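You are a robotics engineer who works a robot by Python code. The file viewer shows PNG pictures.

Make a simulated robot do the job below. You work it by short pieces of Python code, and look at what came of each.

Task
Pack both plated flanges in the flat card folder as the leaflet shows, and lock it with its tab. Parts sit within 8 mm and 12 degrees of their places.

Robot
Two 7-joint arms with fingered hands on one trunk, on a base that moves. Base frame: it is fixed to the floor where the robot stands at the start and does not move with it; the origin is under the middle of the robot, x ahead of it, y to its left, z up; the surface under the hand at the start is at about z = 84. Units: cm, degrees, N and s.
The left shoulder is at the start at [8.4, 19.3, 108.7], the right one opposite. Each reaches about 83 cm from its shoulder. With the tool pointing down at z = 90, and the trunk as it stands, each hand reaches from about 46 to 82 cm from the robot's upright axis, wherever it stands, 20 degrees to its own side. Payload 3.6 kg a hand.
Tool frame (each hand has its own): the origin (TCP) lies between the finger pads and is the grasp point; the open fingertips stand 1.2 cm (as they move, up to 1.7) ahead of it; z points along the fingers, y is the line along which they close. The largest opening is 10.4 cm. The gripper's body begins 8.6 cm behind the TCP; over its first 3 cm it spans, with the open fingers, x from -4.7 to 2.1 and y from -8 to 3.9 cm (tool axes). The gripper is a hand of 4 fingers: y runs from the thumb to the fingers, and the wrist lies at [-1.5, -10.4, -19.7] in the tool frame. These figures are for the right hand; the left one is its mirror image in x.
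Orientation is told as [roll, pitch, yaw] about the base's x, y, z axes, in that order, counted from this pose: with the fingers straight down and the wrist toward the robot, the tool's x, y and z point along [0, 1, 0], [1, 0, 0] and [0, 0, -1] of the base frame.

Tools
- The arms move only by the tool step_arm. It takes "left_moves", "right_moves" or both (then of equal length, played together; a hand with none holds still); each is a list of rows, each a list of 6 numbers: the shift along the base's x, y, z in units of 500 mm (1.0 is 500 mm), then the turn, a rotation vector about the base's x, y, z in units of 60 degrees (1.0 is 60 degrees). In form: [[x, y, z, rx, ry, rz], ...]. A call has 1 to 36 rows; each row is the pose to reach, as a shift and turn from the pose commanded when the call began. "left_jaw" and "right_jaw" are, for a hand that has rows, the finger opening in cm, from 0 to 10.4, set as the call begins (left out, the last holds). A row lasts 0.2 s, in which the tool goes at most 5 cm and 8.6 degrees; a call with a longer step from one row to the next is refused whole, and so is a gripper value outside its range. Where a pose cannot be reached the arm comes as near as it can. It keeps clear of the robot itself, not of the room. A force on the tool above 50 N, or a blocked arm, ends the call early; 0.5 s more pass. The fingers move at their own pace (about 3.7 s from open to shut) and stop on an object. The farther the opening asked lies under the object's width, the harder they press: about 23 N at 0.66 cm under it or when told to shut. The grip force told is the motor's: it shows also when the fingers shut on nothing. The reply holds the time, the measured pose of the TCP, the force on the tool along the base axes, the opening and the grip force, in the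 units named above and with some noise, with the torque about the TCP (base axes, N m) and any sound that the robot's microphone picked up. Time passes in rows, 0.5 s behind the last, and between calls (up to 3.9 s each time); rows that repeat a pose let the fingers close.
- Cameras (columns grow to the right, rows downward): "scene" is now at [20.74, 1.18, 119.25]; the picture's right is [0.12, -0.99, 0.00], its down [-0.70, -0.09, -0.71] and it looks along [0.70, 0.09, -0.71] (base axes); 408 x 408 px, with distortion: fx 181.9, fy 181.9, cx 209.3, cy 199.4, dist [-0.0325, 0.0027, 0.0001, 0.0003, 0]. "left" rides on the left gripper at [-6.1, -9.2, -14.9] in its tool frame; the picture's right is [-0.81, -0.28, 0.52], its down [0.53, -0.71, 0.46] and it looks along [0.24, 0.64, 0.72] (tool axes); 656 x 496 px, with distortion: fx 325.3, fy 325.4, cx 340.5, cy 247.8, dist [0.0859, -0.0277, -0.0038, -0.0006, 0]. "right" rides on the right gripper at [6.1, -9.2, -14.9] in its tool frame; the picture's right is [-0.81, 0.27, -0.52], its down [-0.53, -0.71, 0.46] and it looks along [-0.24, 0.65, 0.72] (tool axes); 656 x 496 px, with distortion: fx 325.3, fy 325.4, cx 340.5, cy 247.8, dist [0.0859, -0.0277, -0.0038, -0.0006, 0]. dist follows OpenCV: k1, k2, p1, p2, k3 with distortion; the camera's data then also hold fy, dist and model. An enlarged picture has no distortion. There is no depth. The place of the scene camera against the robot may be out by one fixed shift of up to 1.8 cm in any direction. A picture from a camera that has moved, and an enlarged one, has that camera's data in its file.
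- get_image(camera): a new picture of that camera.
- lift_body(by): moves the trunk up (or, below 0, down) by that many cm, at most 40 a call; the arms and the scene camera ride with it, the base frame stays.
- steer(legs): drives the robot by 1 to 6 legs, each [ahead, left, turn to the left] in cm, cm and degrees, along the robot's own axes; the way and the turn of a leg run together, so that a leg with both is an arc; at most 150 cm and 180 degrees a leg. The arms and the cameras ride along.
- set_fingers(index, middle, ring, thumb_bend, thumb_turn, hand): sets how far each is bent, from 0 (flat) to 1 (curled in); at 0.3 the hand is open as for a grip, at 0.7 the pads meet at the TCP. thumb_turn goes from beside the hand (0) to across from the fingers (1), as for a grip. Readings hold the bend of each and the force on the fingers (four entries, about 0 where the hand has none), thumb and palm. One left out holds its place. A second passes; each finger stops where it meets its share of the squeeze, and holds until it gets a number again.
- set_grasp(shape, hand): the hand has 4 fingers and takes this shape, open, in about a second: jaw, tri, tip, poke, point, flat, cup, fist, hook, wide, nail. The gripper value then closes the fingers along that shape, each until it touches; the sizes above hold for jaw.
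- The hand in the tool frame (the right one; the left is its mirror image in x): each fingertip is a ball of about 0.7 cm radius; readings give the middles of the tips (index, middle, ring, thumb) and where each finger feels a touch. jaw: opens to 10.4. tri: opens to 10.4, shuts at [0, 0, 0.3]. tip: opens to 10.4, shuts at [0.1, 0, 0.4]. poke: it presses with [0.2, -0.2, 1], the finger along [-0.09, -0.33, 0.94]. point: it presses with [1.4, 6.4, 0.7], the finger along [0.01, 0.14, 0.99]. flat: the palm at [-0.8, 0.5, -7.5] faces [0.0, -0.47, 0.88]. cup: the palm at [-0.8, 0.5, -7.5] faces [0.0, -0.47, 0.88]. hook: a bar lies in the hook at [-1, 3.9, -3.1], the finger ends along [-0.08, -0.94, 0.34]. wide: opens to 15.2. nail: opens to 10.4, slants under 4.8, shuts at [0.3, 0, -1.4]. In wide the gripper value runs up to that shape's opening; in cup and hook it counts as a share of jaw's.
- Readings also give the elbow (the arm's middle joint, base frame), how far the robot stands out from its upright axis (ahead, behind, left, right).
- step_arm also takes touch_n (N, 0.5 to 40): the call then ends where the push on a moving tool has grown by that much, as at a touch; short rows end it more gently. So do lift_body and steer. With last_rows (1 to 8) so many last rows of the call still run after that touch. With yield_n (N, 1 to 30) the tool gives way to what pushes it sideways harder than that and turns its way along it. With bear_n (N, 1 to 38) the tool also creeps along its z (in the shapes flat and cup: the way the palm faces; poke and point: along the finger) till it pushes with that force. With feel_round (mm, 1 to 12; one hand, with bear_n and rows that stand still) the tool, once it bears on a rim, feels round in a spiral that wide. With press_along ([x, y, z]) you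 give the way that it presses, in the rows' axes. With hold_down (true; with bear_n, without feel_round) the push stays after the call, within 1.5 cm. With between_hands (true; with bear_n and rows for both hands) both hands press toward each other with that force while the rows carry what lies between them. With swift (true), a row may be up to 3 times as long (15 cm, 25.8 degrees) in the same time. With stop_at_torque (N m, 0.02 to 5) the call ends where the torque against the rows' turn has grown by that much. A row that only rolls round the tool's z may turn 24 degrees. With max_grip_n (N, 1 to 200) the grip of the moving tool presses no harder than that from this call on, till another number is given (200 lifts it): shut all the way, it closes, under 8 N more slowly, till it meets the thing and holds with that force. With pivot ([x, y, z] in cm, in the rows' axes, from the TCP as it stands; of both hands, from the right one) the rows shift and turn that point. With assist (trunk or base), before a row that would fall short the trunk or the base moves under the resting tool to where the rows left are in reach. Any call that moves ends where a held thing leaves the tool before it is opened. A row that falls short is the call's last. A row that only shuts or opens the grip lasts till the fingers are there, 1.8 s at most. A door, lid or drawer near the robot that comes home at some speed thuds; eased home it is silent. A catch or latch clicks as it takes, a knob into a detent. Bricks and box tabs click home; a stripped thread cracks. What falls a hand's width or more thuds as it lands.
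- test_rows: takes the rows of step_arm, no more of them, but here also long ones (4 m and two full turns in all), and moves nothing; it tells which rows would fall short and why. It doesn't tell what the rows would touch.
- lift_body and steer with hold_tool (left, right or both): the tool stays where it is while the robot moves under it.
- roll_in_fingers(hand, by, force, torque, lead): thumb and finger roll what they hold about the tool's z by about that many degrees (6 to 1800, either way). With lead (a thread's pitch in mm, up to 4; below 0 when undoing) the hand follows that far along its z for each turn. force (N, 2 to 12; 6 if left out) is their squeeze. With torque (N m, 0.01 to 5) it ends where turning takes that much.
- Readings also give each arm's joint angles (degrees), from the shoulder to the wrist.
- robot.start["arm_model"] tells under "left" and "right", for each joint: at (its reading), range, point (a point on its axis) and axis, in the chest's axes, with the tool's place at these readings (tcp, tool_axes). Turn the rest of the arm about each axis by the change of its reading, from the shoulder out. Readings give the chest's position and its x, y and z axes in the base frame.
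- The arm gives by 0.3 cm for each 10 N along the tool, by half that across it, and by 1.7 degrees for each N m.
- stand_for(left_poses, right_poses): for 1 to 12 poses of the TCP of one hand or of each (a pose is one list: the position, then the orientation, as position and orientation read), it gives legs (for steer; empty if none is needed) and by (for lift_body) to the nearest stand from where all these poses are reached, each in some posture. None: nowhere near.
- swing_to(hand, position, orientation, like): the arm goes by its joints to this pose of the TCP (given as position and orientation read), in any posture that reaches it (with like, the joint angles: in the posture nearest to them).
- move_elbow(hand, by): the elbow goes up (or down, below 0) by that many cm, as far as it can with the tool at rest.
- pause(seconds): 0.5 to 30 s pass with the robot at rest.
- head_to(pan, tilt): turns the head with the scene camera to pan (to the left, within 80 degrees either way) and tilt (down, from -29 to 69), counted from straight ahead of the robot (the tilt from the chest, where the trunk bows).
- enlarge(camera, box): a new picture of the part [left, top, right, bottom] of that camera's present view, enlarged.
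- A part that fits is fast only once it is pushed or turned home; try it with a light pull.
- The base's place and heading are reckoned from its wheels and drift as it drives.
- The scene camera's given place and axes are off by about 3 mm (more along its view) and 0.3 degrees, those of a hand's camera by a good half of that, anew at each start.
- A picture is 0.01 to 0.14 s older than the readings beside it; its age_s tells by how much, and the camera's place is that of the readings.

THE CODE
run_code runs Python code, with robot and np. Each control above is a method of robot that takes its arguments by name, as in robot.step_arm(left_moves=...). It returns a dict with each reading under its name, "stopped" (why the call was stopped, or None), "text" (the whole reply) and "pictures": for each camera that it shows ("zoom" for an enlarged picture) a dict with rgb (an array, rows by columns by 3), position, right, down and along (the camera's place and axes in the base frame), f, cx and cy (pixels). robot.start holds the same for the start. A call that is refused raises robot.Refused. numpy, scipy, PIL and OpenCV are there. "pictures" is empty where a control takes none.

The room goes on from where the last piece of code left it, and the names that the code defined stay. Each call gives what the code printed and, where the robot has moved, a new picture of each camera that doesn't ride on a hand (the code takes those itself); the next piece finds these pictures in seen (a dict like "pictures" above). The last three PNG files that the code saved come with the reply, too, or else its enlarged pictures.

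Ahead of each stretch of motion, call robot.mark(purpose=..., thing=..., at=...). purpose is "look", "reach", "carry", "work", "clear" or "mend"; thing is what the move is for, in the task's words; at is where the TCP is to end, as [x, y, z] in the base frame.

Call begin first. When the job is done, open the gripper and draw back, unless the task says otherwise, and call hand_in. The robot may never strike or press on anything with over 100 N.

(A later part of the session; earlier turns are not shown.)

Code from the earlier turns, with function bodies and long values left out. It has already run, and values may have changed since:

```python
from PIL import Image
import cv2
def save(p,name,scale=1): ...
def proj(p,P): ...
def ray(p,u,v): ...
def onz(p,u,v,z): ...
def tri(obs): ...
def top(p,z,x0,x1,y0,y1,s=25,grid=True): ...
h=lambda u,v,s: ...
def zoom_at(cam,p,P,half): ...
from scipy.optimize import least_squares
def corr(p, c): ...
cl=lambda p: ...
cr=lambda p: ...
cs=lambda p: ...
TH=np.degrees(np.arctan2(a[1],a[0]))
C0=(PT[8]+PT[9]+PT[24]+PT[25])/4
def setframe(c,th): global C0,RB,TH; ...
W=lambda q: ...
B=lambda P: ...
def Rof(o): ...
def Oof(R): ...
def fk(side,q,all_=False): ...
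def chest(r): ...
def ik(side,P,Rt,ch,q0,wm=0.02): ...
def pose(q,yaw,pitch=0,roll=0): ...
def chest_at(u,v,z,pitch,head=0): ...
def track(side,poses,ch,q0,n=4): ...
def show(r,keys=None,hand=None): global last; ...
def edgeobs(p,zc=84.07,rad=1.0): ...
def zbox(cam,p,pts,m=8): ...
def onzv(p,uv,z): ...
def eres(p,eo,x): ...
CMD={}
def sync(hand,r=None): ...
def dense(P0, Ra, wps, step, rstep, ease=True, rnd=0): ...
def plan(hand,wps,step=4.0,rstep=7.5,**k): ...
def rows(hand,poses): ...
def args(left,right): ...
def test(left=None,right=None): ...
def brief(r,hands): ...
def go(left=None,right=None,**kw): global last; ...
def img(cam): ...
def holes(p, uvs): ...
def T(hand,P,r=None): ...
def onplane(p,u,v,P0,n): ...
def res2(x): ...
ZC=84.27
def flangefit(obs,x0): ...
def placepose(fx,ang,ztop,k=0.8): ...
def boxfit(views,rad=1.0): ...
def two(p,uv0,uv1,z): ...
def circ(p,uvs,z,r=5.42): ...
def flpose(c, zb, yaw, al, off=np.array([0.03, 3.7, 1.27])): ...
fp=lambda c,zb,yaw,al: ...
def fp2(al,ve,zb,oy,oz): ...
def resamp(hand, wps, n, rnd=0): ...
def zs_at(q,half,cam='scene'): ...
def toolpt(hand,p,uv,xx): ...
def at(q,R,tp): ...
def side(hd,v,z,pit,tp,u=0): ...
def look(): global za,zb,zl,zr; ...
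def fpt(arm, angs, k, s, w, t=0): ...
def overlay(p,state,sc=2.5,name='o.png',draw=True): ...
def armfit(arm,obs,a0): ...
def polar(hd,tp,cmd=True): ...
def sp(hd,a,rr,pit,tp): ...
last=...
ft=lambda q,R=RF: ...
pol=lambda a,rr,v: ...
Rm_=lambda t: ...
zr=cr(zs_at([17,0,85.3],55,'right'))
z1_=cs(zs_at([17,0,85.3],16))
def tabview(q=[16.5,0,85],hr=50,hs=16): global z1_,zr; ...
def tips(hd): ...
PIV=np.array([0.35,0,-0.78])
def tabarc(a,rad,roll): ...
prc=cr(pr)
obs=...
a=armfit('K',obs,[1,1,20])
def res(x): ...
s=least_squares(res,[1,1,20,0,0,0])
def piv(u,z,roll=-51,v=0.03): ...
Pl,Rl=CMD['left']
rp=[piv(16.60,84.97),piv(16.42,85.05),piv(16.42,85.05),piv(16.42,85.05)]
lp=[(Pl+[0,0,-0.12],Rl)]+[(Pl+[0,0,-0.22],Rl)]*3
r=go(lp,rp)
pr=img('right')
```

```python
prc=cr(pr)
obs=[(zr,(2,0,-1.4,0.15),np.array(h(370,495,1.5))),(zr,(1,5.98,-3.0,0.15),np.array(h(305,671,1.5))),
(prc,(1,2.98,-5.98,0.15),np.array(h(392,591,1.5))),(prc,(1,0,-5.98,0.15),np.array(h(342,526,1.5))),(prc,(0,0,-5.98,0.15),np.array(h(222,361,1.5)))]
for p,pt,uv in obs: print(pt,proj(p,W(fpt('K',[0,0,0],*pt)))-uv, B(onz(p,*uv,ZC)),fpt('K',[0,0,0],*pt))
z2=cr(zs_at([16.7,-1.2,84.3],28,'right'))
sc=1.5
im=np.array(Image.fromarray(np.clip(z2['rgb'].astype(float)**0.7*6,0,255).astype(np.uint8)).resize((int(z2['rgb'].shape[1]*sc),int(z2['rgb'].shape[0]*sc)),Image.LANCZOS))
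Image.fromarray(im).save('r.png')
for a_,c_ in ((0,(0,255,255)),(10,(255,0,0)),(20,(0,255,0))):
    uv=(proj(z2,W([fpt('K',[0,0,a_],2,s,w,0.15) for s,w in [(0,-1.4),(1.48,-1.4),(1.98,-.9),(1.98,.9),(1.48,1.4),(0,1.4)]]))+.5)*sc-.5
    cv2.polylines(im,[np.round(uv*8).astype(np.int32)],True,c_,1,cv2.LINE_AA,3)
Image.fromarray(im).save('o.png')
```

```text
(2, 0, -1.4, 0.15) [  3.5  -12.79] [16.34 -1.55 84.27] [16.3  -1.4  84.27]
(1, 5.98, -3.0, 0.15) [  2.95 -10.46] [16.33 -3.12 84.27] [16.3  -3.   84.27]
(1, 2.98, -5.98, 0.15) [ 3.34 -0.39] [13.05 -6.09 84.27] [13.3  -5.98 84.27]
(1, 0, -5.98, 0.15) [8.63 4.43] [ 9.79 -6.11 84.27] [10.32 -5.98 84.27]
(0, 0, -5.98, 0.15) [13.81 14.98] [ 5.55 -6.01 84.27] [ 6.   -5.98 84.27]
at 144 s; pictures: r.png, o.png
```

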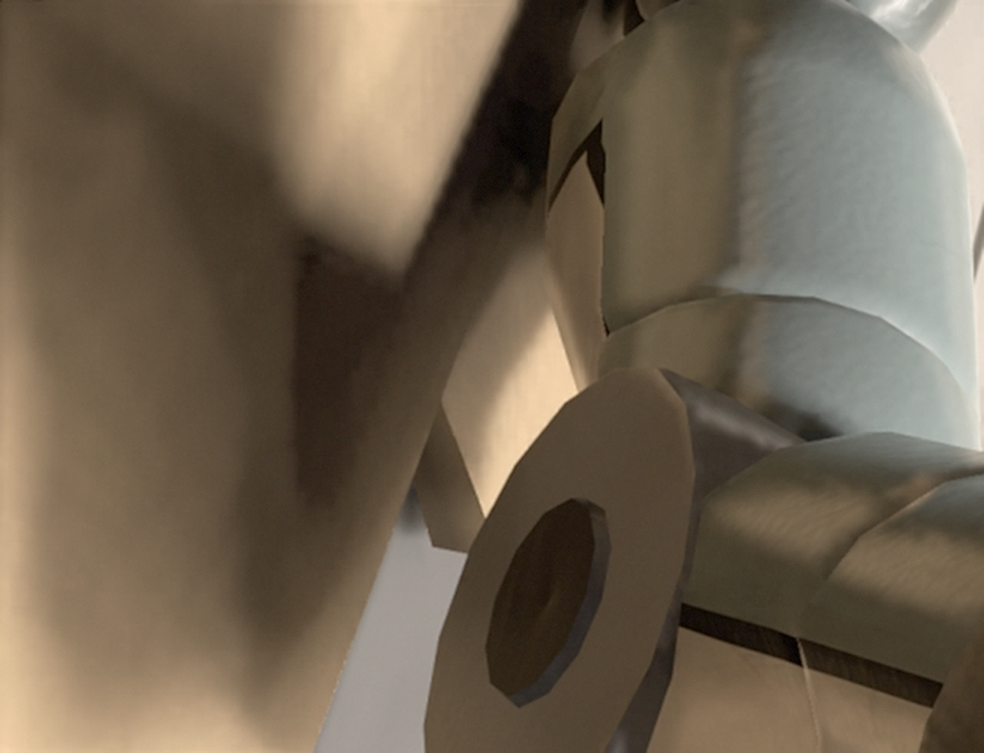

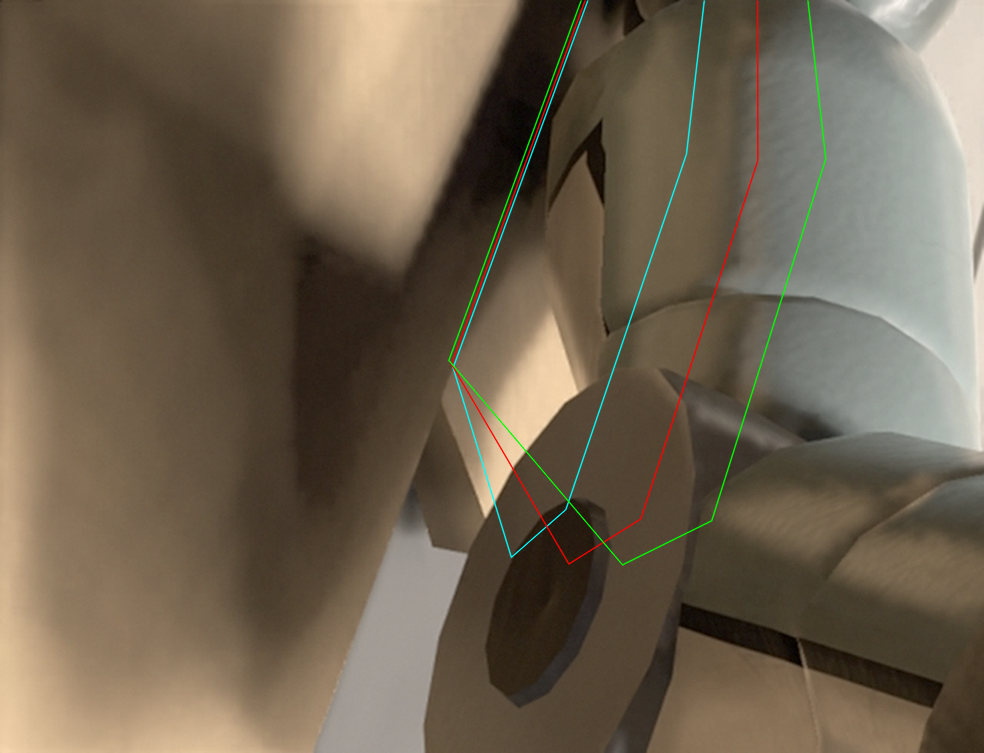

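```python
zb=cs(robot.enlarge(camera='scene',box=[195,165,285,255])['pictures']['zoom'])
save(zb,'s.png',2.5)
overlay(zb,{'F':[90,87],'K':[0,1.5,1.5]})
overlay(prc,{'F':[90,87],'K':[0,1.5,1.5],'R':[95,85]},1.5,'r.png')
```

```text
at 144 s; pictures: s.png, o.png, r.png
```

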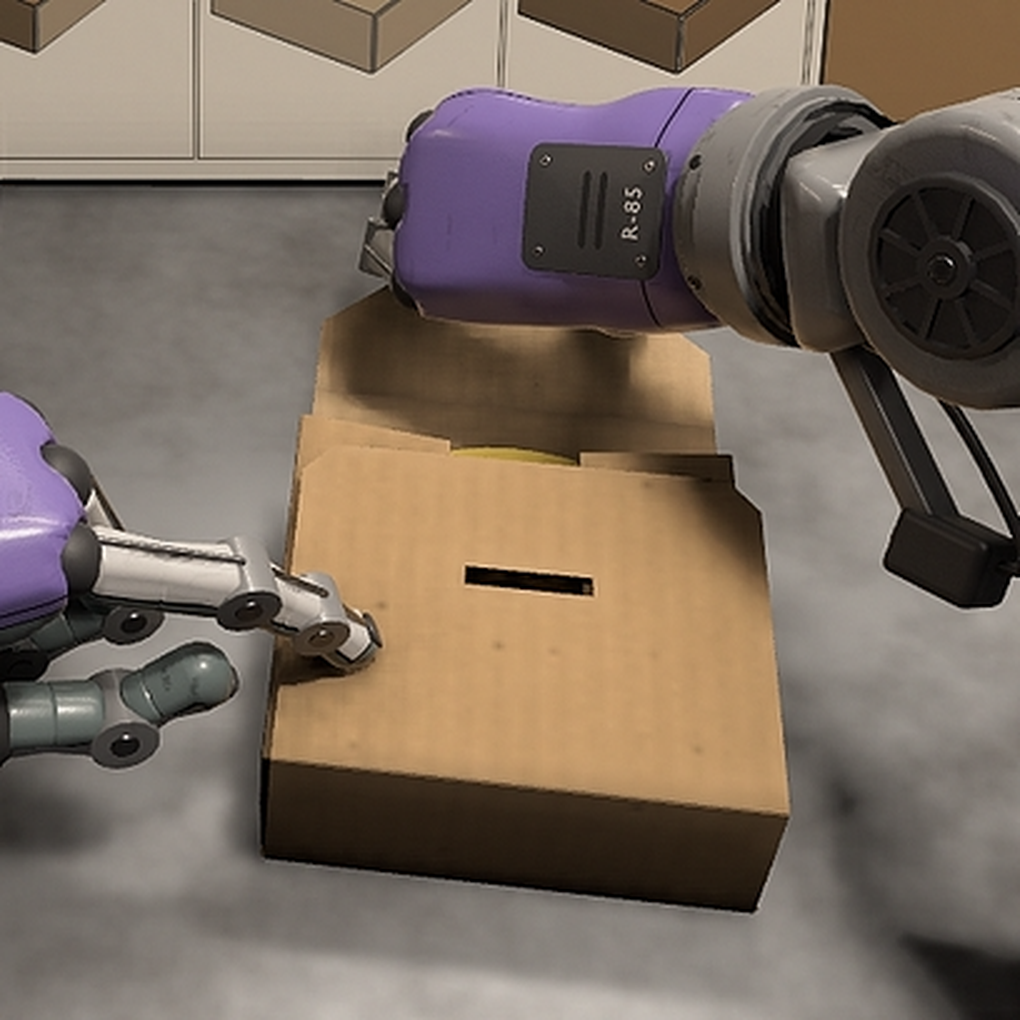

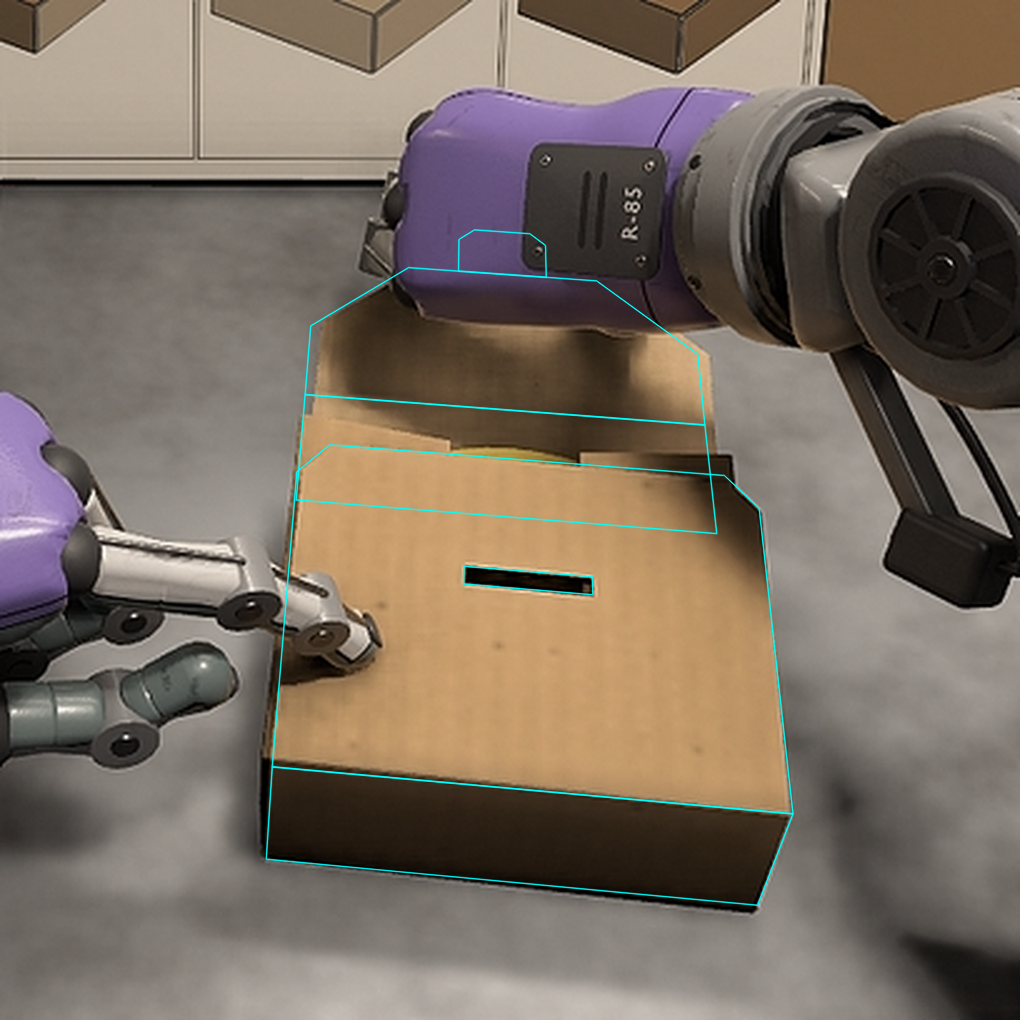

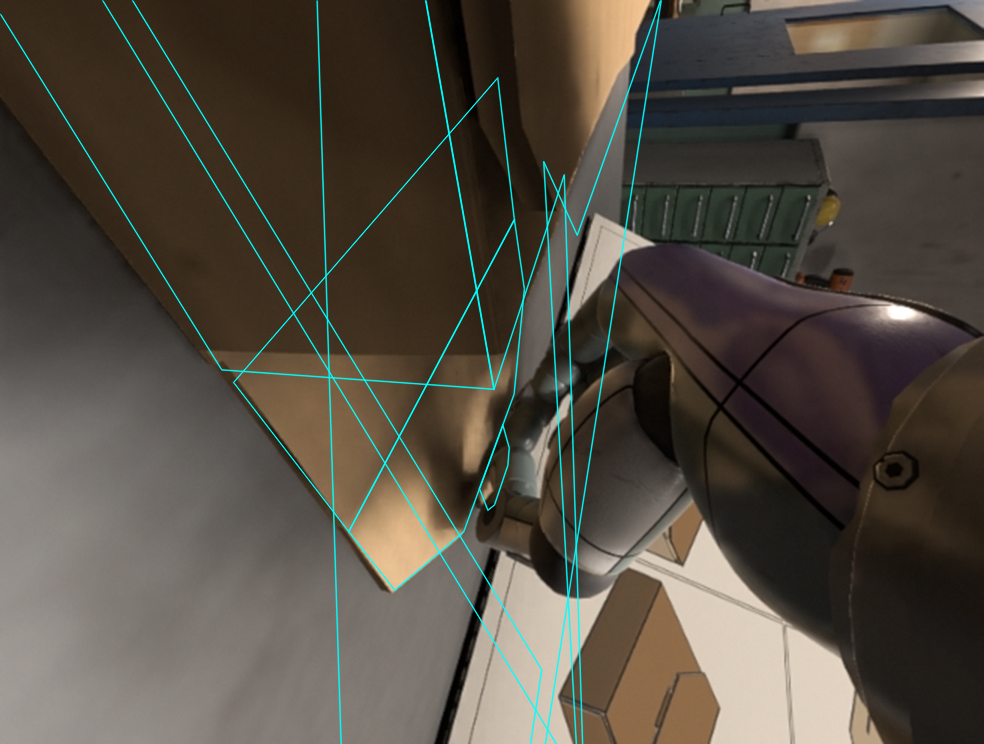

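```python
def Wx(q,x):
    c,s_=np.cos(np.radians(x[2])),np.sin(np.radians(x[2]));return W([x[0]+c*q[0]-s_*q[1],x[1]+s_*q[0]+c*q[1],q[2]])
H2=lambda u,v,s:np.array(h(u,v,s))
so=[('F',(0,0,5.98,-0.15),(263,857)),('F',(0,0,-5.98,-0.15),(756,912)),('F',(1,0,5.98,-0.15),(271,759)),('F',(1,0,-5.98,-0.15),(788,815)),
('F',(1,6.23,1.6,-0.15),(465,565)),('F',(1,6.23,-1.6,-0.15),(592,577)),('F',(1,5.67,-1.6,-0.15),(594,596)),('F',(1,5.67,1.6,-0.15),(464,584)),
('K',(1,2.98,5.98,0.15),(322,322)),('K',(1,2.98,-5.98,0.15),(709,357))]
def res(x):
    A={'F':x[3:5],'K':[x[5],x[6],3]}
    e=[(proj(zb,Wx(fpt(a,A[a],*pt),x))-H2(*uv,2.5)) for a,pt,uv in so]
    e+=[(proj(p,Wx(fpt('K',A['K'],*pt),x)+x[7:10]@RB.T)-uv)*(0.25 if p is zr else 0.7) for p,pt,uv in obs]
    return np.concatenate(e+[x[7:10]*4])
s=least_squares(res,[0,0,0,90,87,0,1,0,0,0]);print(s.x,s.fun)
xb=s.x
print('tab hinge',B(Wx(fpt('K',[xb[5],xb[6],3],2,0,0,0),xb)),'seen by hand',B(Wx(fpt('K',[xb[5],xb[6],3],2,0,0,0),xb))+xb[7:10])
print(C0,RB)
```

```text
[ 0.01 -0.04 -1.33 89.64 87.45 -0.47  2.12 -0.31  0.15 -0.01] [-0.47  0.48 -0.82  0.9  -1.09 -0.42  0.93  0.    0.12  0.12  0.69  0.43
 -0.03  0.01  0.23 -0.38  0.02 -0.71  0.33 -0.9   0.51 -1.61 -0.09 -0.34
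 -1.08  0.63 -0.13  0.85  0.45  0.3  -1.23  0.62 -0.02]
tab hinge [16.31 -0.42 84.26] seen by hand [16.   -0.27 84.25]
[ 69.68 -10.71   0.  ] [[ 0.99 -0.16  0.  ]
 [ 0.16  0.99  0.  ]
 [ 0.    0.    1.  ]]
at 144 s; pictures: none, as the robot has not moved
```

```python
C0=W([xb[0],xb[1],0]);TH=TH+xb[2]
RB=np.array([[np.cos(np.radians(TH)),-np.sin(np.radians(TH)),0],[np.sin(np.radians(TH)),np.cos(np.radians(TH)),0],[0,0,1.]])
print(C0,TH,tips('right'),tips('left')[0])
BAR=np.array([0.35,-0.2,-1.31])
def bar(u,z,roll,v=0.1): return at([u,v,z],Rof([roll,0,TH+90]),BAR)
rp=[bar(16.5,85.6,-50),bar(17.6,85.75,-50),bar(18.7,85.65,-49),bar(19.2,85.3,-48),bar(19.25,84.95,-48),bar(19.2,84.8,-48)]
test(None,rp)
robot.mark(purpose='mend',thing='tab of the card folder',at=[float(x) for x in rp[-1][0]])
r=go(None,rp)
print(tips('right'))
tabview([18.0,0,84.6],45,20)
```

```text
[ 69.7  -10.75   0.  ] 7.726766878199921 [[16.18  0.71 85.21]
 [14.26 -0.15 88.27]
 [14.82 -0.37 90.14]
 [16.28 -0.46 85.35]] [-2.7   4.37 88.89]
every row is in reach
right fingertips at the last pose, as now bent (base frame): [[88.5, -7.5, 84.6], [86.9, -8.5, 87.8], [87.5, -8.7, 89.6], [88.7, -8.6, 84.8]]
  > right joints allow a turn about the tool's z of: [80.0, -50.0]
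t 145.6 right B [20.25  0.33 84.04] o [-48.1, -0.2, 97.4] F(uvz) [0.01 0.1  0.9 ] T [0.02, 0.0, -0.01] w 0.0 g 3.1 ff [0.0, 0.1, 0.0, 0.0, 0.0, 0.0]
    tips [[0.43, 0.38, -1.35], [-0.77, -0.38, -5.31], [-2.45, -0.6, -5.99], [0.14, -0.8, -1.44]] bend [0.76, 0.97, 0.98, 0.5, 1.0] q [86.9, 18.4, -69.2, 54.4, 84.7, -26.2, -89.4]
     right joints allow a turn about the tool's z of [80.0, -50.0]
[[18.97  0.71 84.62]
 [16.81 -0.05 88.16]
 [17.43 -0.28 89.86]
 [19.09 -0.47 84.89]]
at 146 s; pictures: scene, r.png, s.png
```

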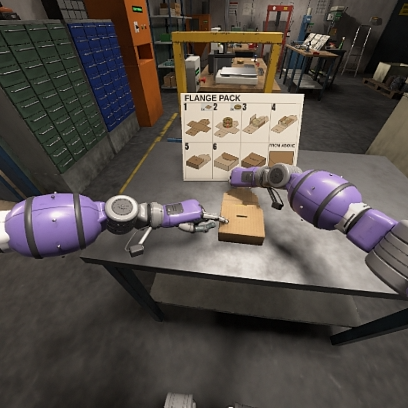

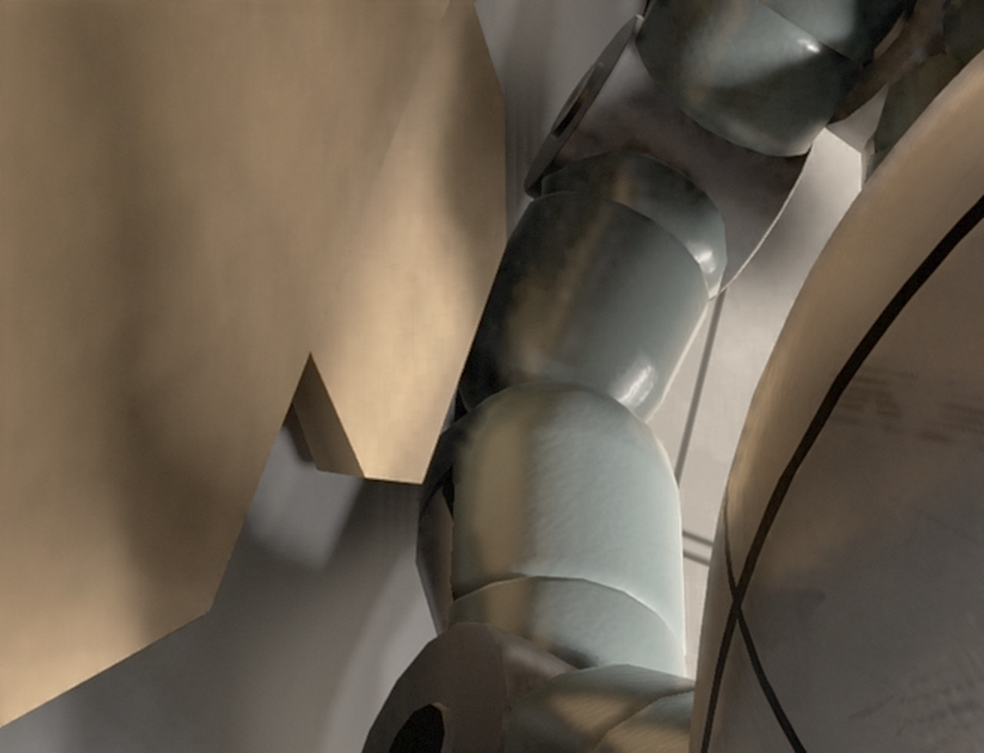

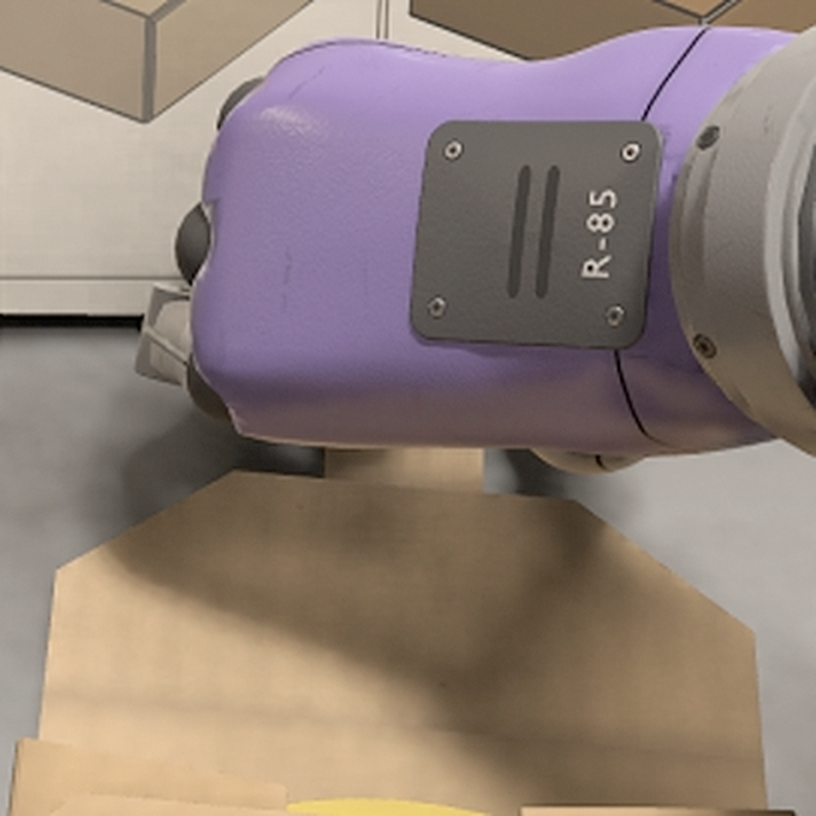

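```python
obs=[(zr,(2,0,-1.4,0.15),H2(310,352,1.5)),(zr,(2,1.98,-0.9,0.15),H2(422,483,1.5)),(zr,(2,1.98,0.9,0.15),H2(506,236,1.5)),(zr,(1,5.98,-3.0,0.15),H2(210,609,1.5))]
obs2=[(z1_,(1,5.98,3.0,0.15),H2(230,470,2)),(z1_,(1,5.98,-3.0,0.15),H2(577,500,2)),(z1_,(1,2.98,5.98,0.15),H2(56,569,2)),(z1_,(1,2.98,-5.98,0.15),H2(755,632,2))]
def res(x):
    e=[(proj(p,W(fpt('K',x[:3],*pt)+x[3:6]))-uv)*0.4 for p,pt,uv in obs]+[(proj(p,W(fpt('K',x[:3],*pt)))-uv)*0.4 for p,pt,uv in obs2]
    e+=[(proj(zr,W(fpt('K',x[:3],2,x[6],w,0.15)+x[3:6]))-H2(*uv,1.5))*0.4 for w,uv in ((-1.4,(365,477)),(1.4,(504,94)))]
    return np.concatenate(e+[(x[3:6]-[-0.25,0.1,0])*6,[x[0]]])
s=least_squares(res,[0,1,3,0,0,0,1.3]);print(s.x,s.fun)
print('tip',fpt('K',s.x[:3],2,1.98,0,0.15)+s.x[3:6],'hinge',fpt('K',s.x[:3],2,0,0,0)+s.x[3:6])
for t_ in tips('right')[[0,3]]: print((proj(zr,W(t_))+.5)*1.5-.5, zr['f']*1.5*0.7/np.linalg.norm(W(t_)-zr['position']))
```

```text
[-0.11  0.23  1.66 -0.37  0.05  0.1   1.17] [ 0.83 -1.42 -0.04 -0.54  0.16  1.66 -0.65  0.53  0.9  -0.11 -0.62 -0.24
 -0.12 -0.1  -0.16 -0.22 -0.26 -0.92 -0.03  0.99 -0.72 -0.27  0.59 -0.11]
tip [17.9   0.05 84.43] hinge [15.93  0.05 84.22]
[550.71 376.48] 106.7103133725489
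[544.7  547.84] 110.28072763739904
at 146 s; pictures: none, as the robot has not moved
```

```python
rp=[bar(18.85,84.76,-48),bar(18.5,84.76,-48),bar(18.3,84.8,-48)]
robot.mark(purpose='work',thing='tab of the card folder',at=[float(x) for x in rp[-1][0]])
r=go(None,rp)
print(tips('right'))
tabview([17.6,0,84.9],45,20)
```

```text
> right joints allow a turn about the tool's z of: [80.0, -70.0]
t 146.7 right B [19.45  0.23 84.22] o [-48.1, -0.3, 97.4] F(uvz) [ 2.21 -0.8   3.6 ] T [0.04, 0.06, 0.0] w 0.0 g 16.2 ff [0.0, 0.0, 0.0, 0.0, 0.0, 0.0]
    tips [[0.4, 0.27, -1.37], [-0.82, -0.28, -5.6], [-2.43, -0.5, -6.33], [0.22, -0.57, -1.56]] bend [0.77, 0.99, 1.0, 1.0, 1.0] q [86.6, 20.4, -70.4, 58.6, 81.0, -25.6, -84.1]
     right joints allow a turn about the tool's z of [80.0, -70.0]
[[18.17  0.5  84.84]
 [15.83 -0.06 88.57]
 [16.36 -0.29 90.25]
 [18.14 -0.34 85.1 ]]
at 147 s; pictures: scene, r.png, s.png
```

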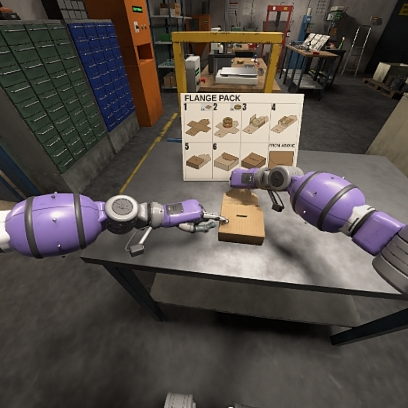

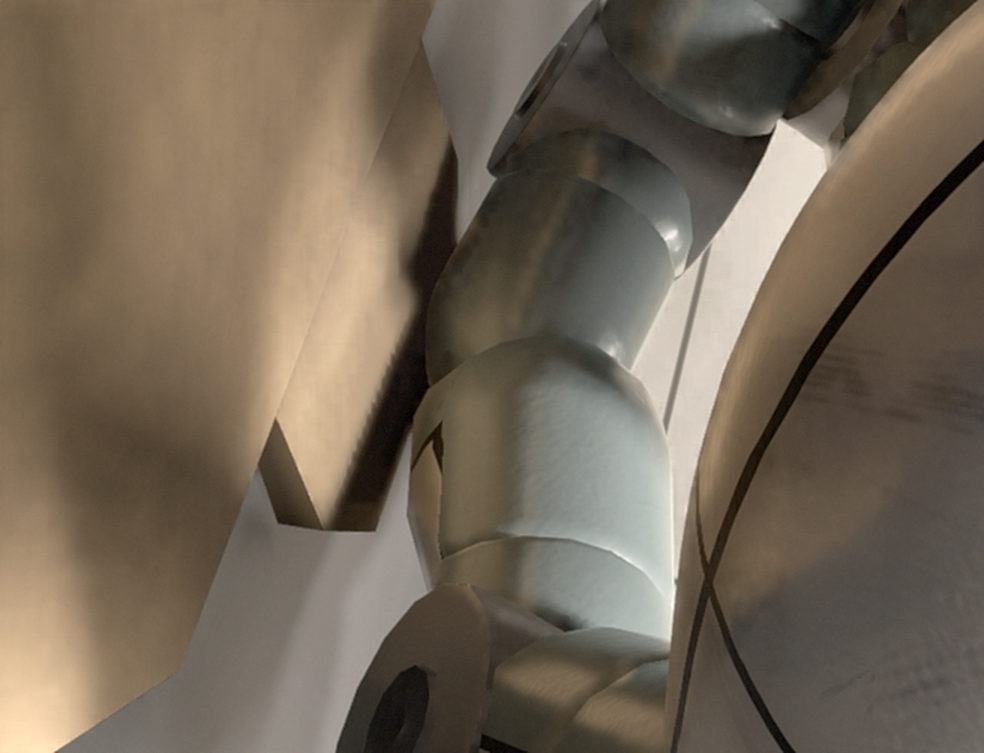

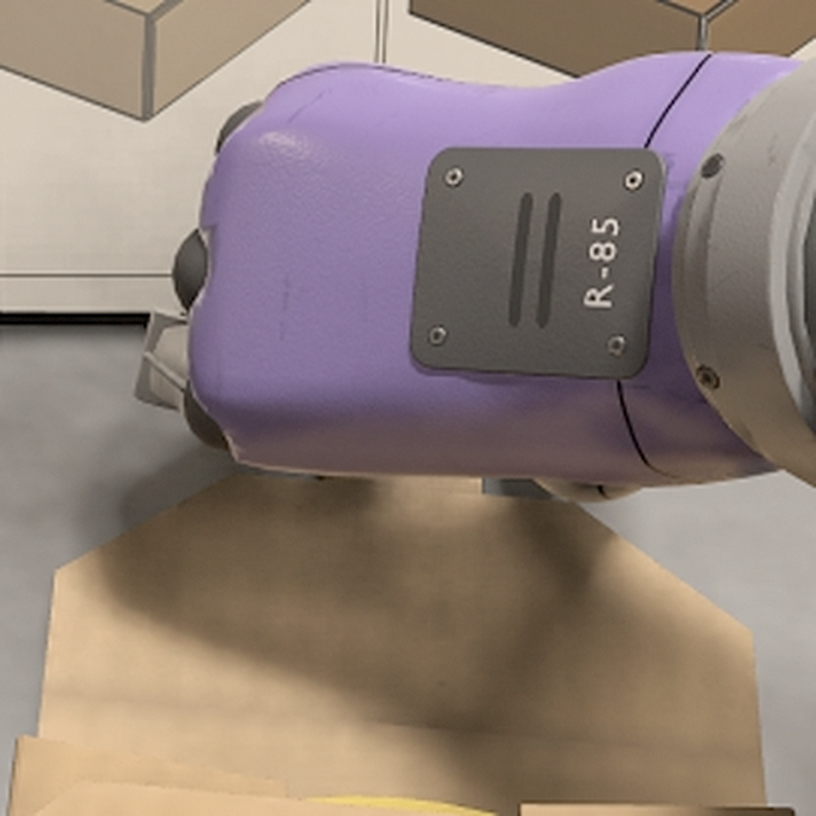

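```python
wp=[piv(18.2,84.75,-45,0.1),piv(17.1,84.75,-37,0.1),piv(16.95,84.6,-35,0.1)]
rp=resamp('right',wp,7,0.3)+[piv(16.95,84.4,-35,0.1),piv(16.95,84.15,-35,0.1)]
for P_,R_ in rp: print(B(P_+R_@PIV),Oof(R_))
robot.mark(purpose='mend',thing='tab of the card folder',at=[float(x) for x in rp[-1][0]])
r=go(None,rp,right_jaw=3.4)
print(tips('right'))
tabview([17.0,0,84.6],55,20)
```

```text
[18.53  0.23 84.55] [-47.     0.    97.73]
[18.17  0.11 84.74] [-44.75   0.    97.73]
[17.85  0.1  84.75] [-42.5    0.    97.73]
[17.58  0.1  84.75] [-40.5    0.    97.73]
[17.27  0.1  84.75] [-38.25   0.    97.73]
[17.02  0.1  84.68] [-36.     0.    97.73]
[16.95  0.1  84.6 ] [-35.     0.    97.73]
[16.95  0.1  84.4 ] [-35.     0.    97.73]
[16.95  0.1  84.15] [-35.     0.    97.73]
  > right joints allow a turn about the tool's z of: [20.0, -30.0]
t 148.9 right B [17.51  0.05 83.85] o [-35.3, 0.0, 97.5] F(uvz) [1.43 0.11 3.9 ] T [-0.03, 0.01, 0.01] w 3.55 g 0.2 ff [1.3, 0.0, 0.0, 0.0, 1.9, 0.0]
    tips [[0.25, 2.49, -1.48], [-0.8, -0.23, -4.74], [-2.45, -0.69, -5.51], [0.06, -2.52, -1.49]] bend [0.68, 0.93, 0.95, 0.46, 1.0] q [89.5, 18.9, -69.6, 55.0, 86.3, -38.3, -81.0]
     right_touch [[0.47, 2.08, -0.7], None, None, [0.78, -2.51, -1.19]]
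     right joints allow a turn about the tool's z of [20.0, -30.0]
[[16.46  2.54 84.91]
 [15.42 -0.18 88.18]
 [16.32 -0.64 89.76]
 [16.59 -2.47 85.03]]
at 149 s; pictures: scene, r.png, s.png
```

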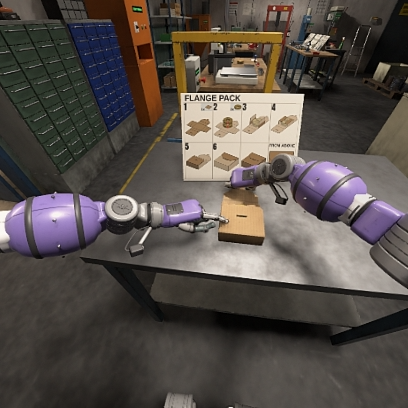

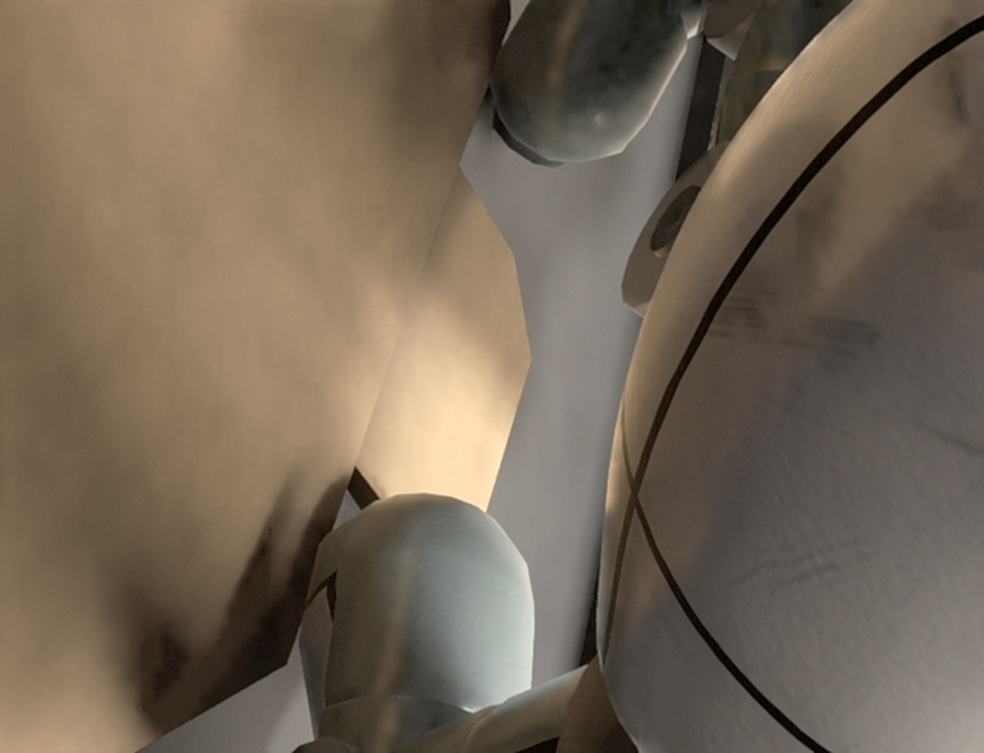

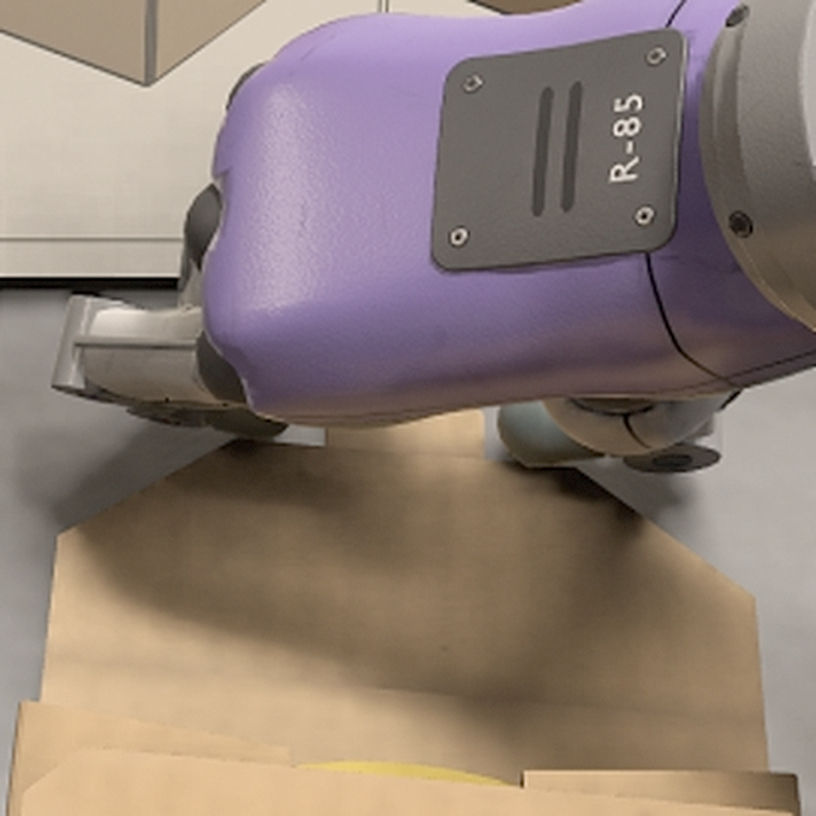

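```python
rp=[piv(17.4,84.15,-35,0.05)]*6
robot.mark(purpose='reach',thing='tab of the card folder',at=[float(x) for x in rp[-1][0]])
r=go(None,rp,right_jaw=0,max_grip_n=7)
print(tips('right'))
Pm=np.array(r['right_position']);Rm=Rof(r['right_orientation'])
print([B(Pm+Rm@np.array(t_)) for t_ in r.get('right_touch',[]) if t_], B(Pm+Rm@PIV))
tabview([17.0,0,84.6],55,20)
```

```text
> right joints allow a turn about the tool's z of: [20.0, -30.0]
t 150.6 right B [18.01 -0.01 83.88] o [-35.2, -0.3, 97.4] F(uvz) [-1.87  0.35  3.8 ] T [-0.02, 0.01, 0.02] w 2.11 g 7.1 ff [10.2, 0.1, 0.0, 0.0, 8.9, 0.0]
    tips [[0.26, 1.64, -1.27], [-0.72, -0.27, -5.17], [-2.48, -0.73, -6.08], [0.17, -2.16, -1.58]] bend [0.72, 0.96, 0.98, 0.5, 1.0] q [89.8, 17.9, -68.9, 52.8, 87.4, -38.8, -82.9]
     right_mean force [-0.72, 1.23, 3.67]
     right_touch [[0.3, 1.18, -0.74], None, None, [0.31, -1.57, -0.74]]
     right joints allow a turn about the tool's z of [20.0, -30.0]
[[17.07  1.63 84.78]
 [15.62 -0.29 88.52]
 [16.53 -0.77 90.27]
 [16.95 -2.17 85.06]]
[array([17.34,  1.17, 84.32]), array([17.32, -1.58, 84.3 ])] [17.27 -0.01 84.32]
at 151 s; pictures: scene, r.png, s.png
```

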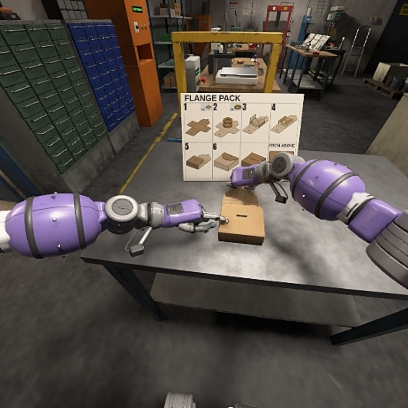

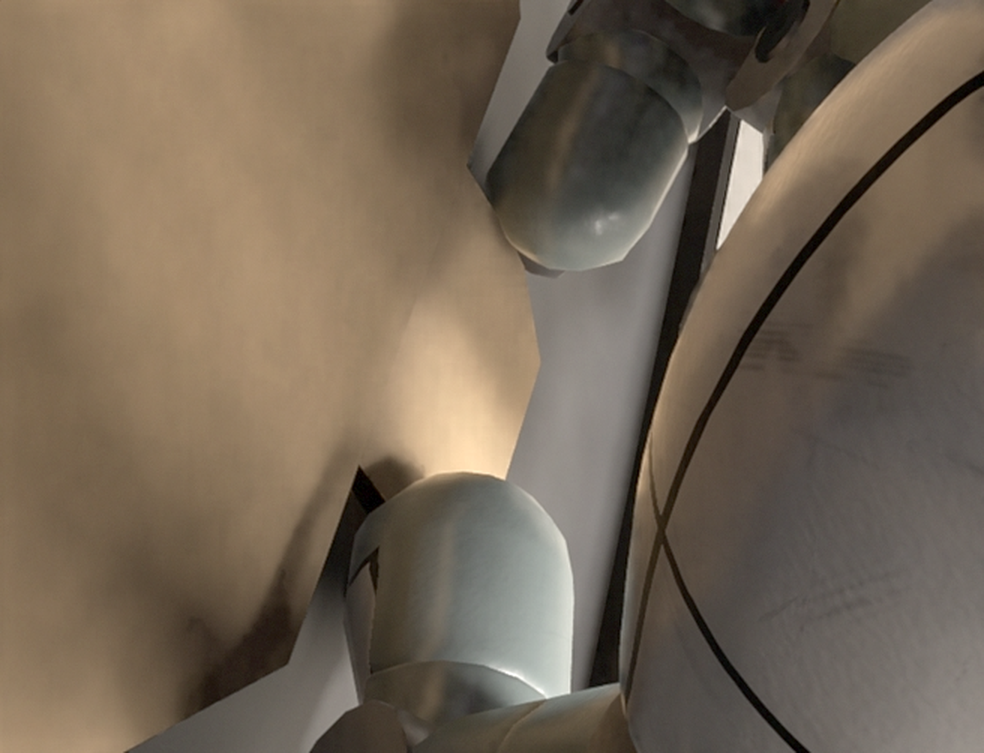

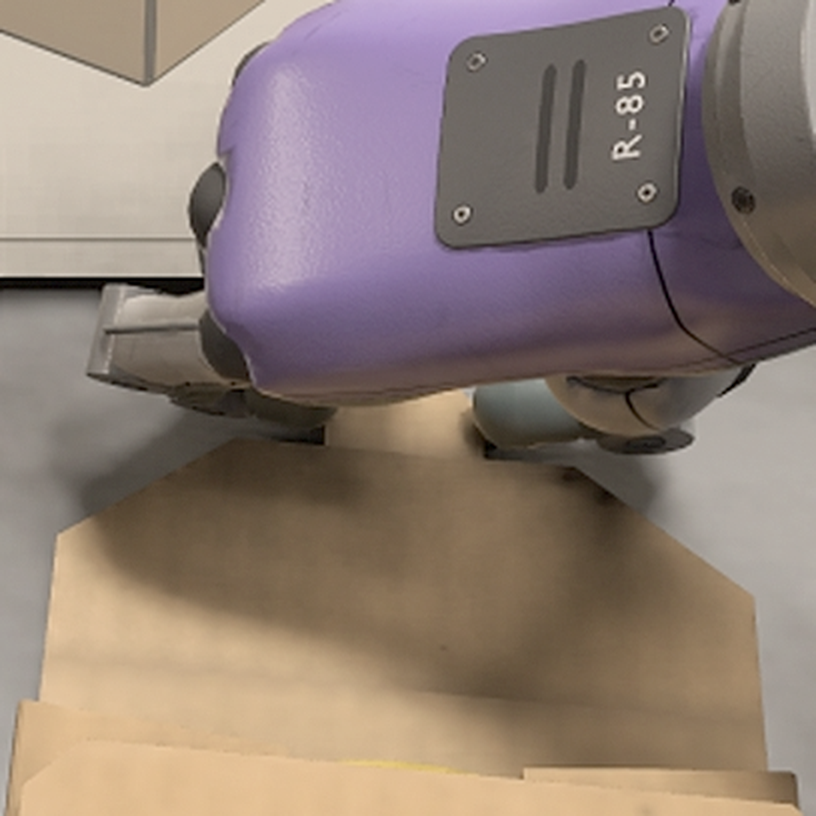

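```python
def lidpiv(w,l,roll,s=6.97,v=0.05):
    q=fpt('K',[w,l],1,s,0,0);return piv(q[0],q[2]+0.15,roll,v)
rp=[lidpiv(0.18*t_,0.82*t_,-35-23*t_/70) for t_ in (4,10,18,28,39,50,60,67,70)]
test(None,rp)
robot.mark(purpose='work',thing='lid of the card folder',at=[float(x) for x in rp[-1][0]])
r=go(None,rp,max_grip_n=14)
print(tips('right'),r['left_finger forces'],r['left_contact_force'],tips('left')[0])
tabview([13.0,0,89.5],110,40)
```

```text
every row is in reach
right fingertips at the last pose, as now bent (base frame): [[81.5, -7.4, 92.0], [78.9, -9.7, 95.0], [79.2, -10.1, 96.9], [81.8, -11.1, 92.2]]
STOPPED: stopped in row 7 (right hand): the held thing left the tool; the commanded pose is now the measured one
  > right joints allow a turn about the tool's z of: [80.0, -190.0]
  > stopped in row 7 (right hand): the held thing left the tool; the commanded pose is now the measured one
t 152.9 right B [14.89  0.13 90.52] o [-53.0, -0.3, 97.5] F(uvz) [ 0.33 -0.55  0.1 ] T [-0.01, 0.01, -0.02] w 0.0 g 13.4 ff [0.0, 0.0, 0.0, 0.0, 0.0, 0.1]
    tips [[0.36, 0.55, -1.28], [-0.81, -0.33, -4.74], [-2.48, -0.62, -5.5], [0.21, -0.69, -1.4]] bend [0.76, 0.93, 0.95, 0.52, 1.0] q [86.7, 32.2, -71.7, 85.3, 53.1, -28.2, -52.0]
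     right joints allow a turn about the tool's z of [80.0, -190.0]
[[13.65  0.68 91.01]
 [11.59 -0.21 94.02]
 [11.99 -0.51 95.81]
 [13.64 -0.56 91.19]] [3.1, 0.0, 0.0, 0.0, 0.0, 0.0] [-2.0, 0.3, 2.3] [-2.57  4.34 89.12]
at 153 s; pictures: scene, r.png, s.png
```

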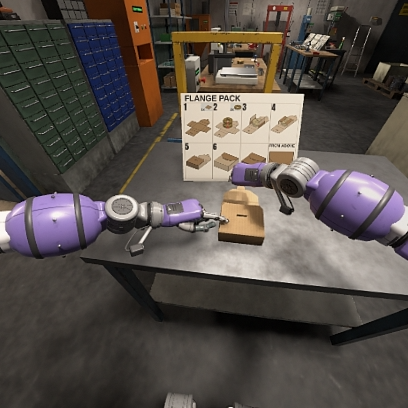

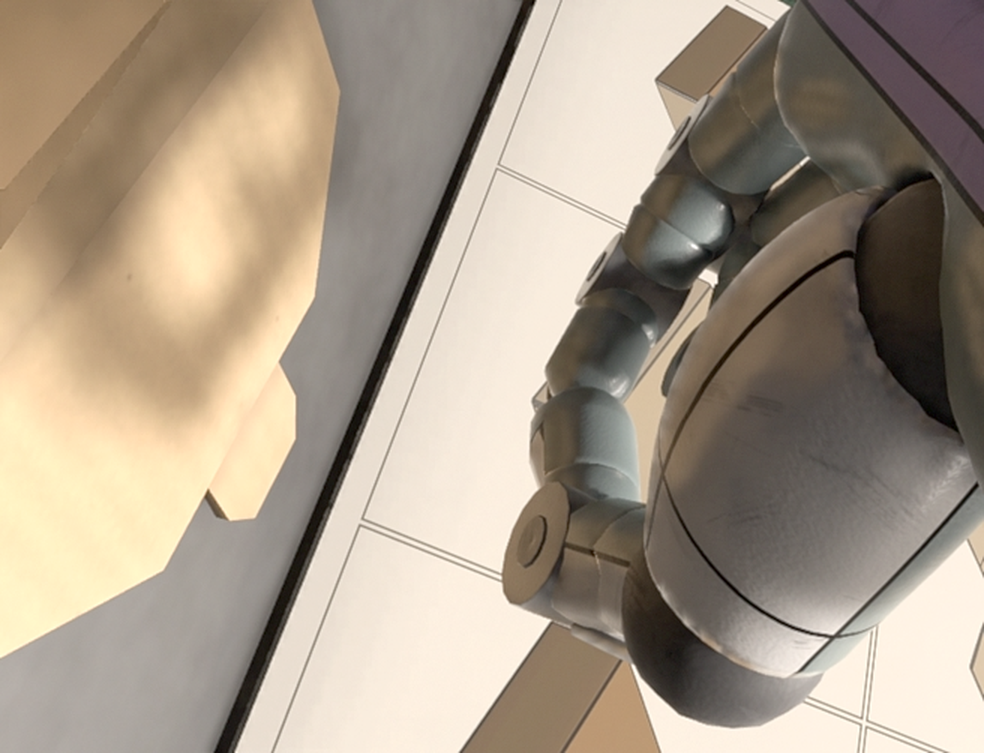

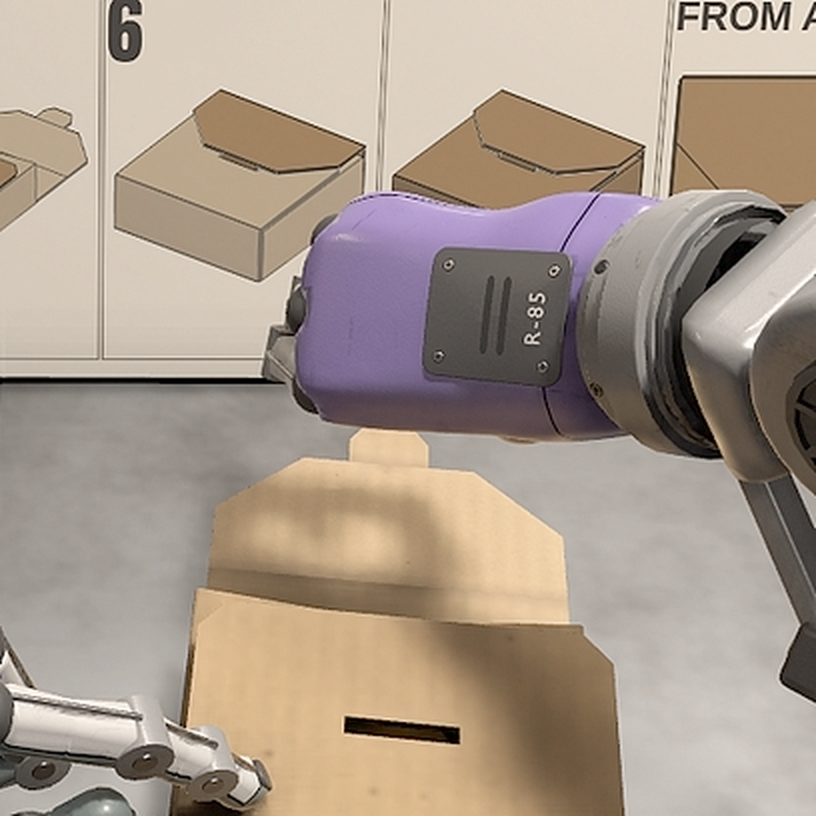

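```python
obs=[(zr,pt,H2(*uv,1.5)) for pt,uv in [((2,0,-1.4,0.15),(209,489)),((2,0,1.4,0.15),(279,363)),((2,1.98,-0.9,0.15),(254,519)),((2,1.98,0.9,0.15),(296,437)),((1,5.98,-3.0,0.15),(163,572)),((1,5.98,3.0,0.15),(315,295)),((1,2.98,5.98,0.15),(339,91))]]
obs2=[(z1_,pt,H2(*uv,2)) for pt,uv in [((1,5.98,3.0,0.15),(305,458)),((1,5.98,-3.0,0.15),(474,472)),((1,2.98,5.98,0.15),(215,506)),((1,2.98,-5.98,0.15),(563,537)),((2,1.98,0.9,0.15),(364,428)),((2,1.98,-0.9,0.15),(414,432))]]
def kfit(obs,obs2,a0,prior=[-0.25,0.05,0]):
    def res(x):
        e=[(proj(p,W(fpt('K',x[:3],*pt)+x[3:6]))-uv)*0.6 for p,pt,uv in obs]+[(proj(p,W(fpt('K',x[:3],*pt)))-uv)*0.8 for p,pt,uv in obs2]
        return np.concatenate(e+[(x[3:6]-prior)*6,1e-2*(x[:3]-a0)])
    s=least_squares(res,list(a0)+[0,0,0]);print(s.x,np.abs(s.fun).max());return s.x
xk=kfit(obs,obs2,[0,6,1])
print('tip',fpt('K',xk[:3],2,1.98,0,0),'hinge',fpt('K',xk[:3],2,0,0,0))
print(last['text'])
```

```text
[-1.18  1.13  0.14 -0.25  0.04  0.11] 1.3606740207641679
tip [18.28  0.   84.03] hinge [16.3   0.   84.03]
time: 152.9
left_position: [64.79, -1.61, 85.97]
left_orientation: [-0.4, -31.0, -56.5]
left_contact_force: [-2.0, 0.3, 2.3]
left_wrist_torque: [-0.15, -0.08, -0.06]
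left_width: 9.6
left_grip_force: 0.0
left_shape: point
left_bend: [0.29, 1.0, 1.0, 0.98, 0.87]
left_finger forces: [3.1, 0.0, 0.0, 0.0, 0.0, 0.0]
left_fingertips: [[-1.37, 6.17, 0.04], [1.03, -0.72, -5.75], [2.46, -1.01, -6.34], [-1.84, 3.09, -2.69]]
left_touch: [[-1.29, 5.99, 0.6], -, -, -]
left_joint angles: [83.5, 57.1, -86.8, 105.1, 138.8, -12.8, -77.8]
left_elbow: [34.36, 31.56, 107.85]
right_position: [84.44, -8.62, 90.52]
right_orientation: [-53.0, -0.3, 97.5]
right_contact_force: [0.4, -0.5, 0.1]
right_wrist_torque: [-0.01, 0.01, -0.02]
right_width: 0.0
right_grip_force: 13.4
right_shape: nail
right_bend: [0.76, 0.93, 0.95, 0.52, 1.0]
right_finger forces: [0.0, 0.0, 0.0, 0.0, 0.0, 0.1]
right_fingertips: [[0.36, 0.55, -1.28], [-0.81, -0.33, -4.74], [-2.48, -0.62, -5.5], [0.21, -0.69, -1.4]]
right_joint angles: [86.7, 32.2, -71.7, 85.3, 53.1, -28.2, -52.0]
right_elbow: [53.05, -43.92, 105.03]
right joints allow a turn about the tool's z of: [80.0, -190.0]
trunk travel left (down, up): [-41.6, 12.0]
robot x, y, heading: [17.6, -14.57, 7.9]
stands out: [67.3, 26.0, 50.6, 41.0]
chest position: [22.45, -14.32, 119.24]
chest axes: [[0.8835, 0.1246, -0.4516], [-0.1397, 0.9902, 0.0], [0.4471, 0.063, 0.8922]]
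head pan, tilt: [7.2, 45.2]
stopped in row 7 (right hand): the held thing left the tool; the commanded pose is now the measured one
at 153 s; pictures: none, as the robot has not moved
```

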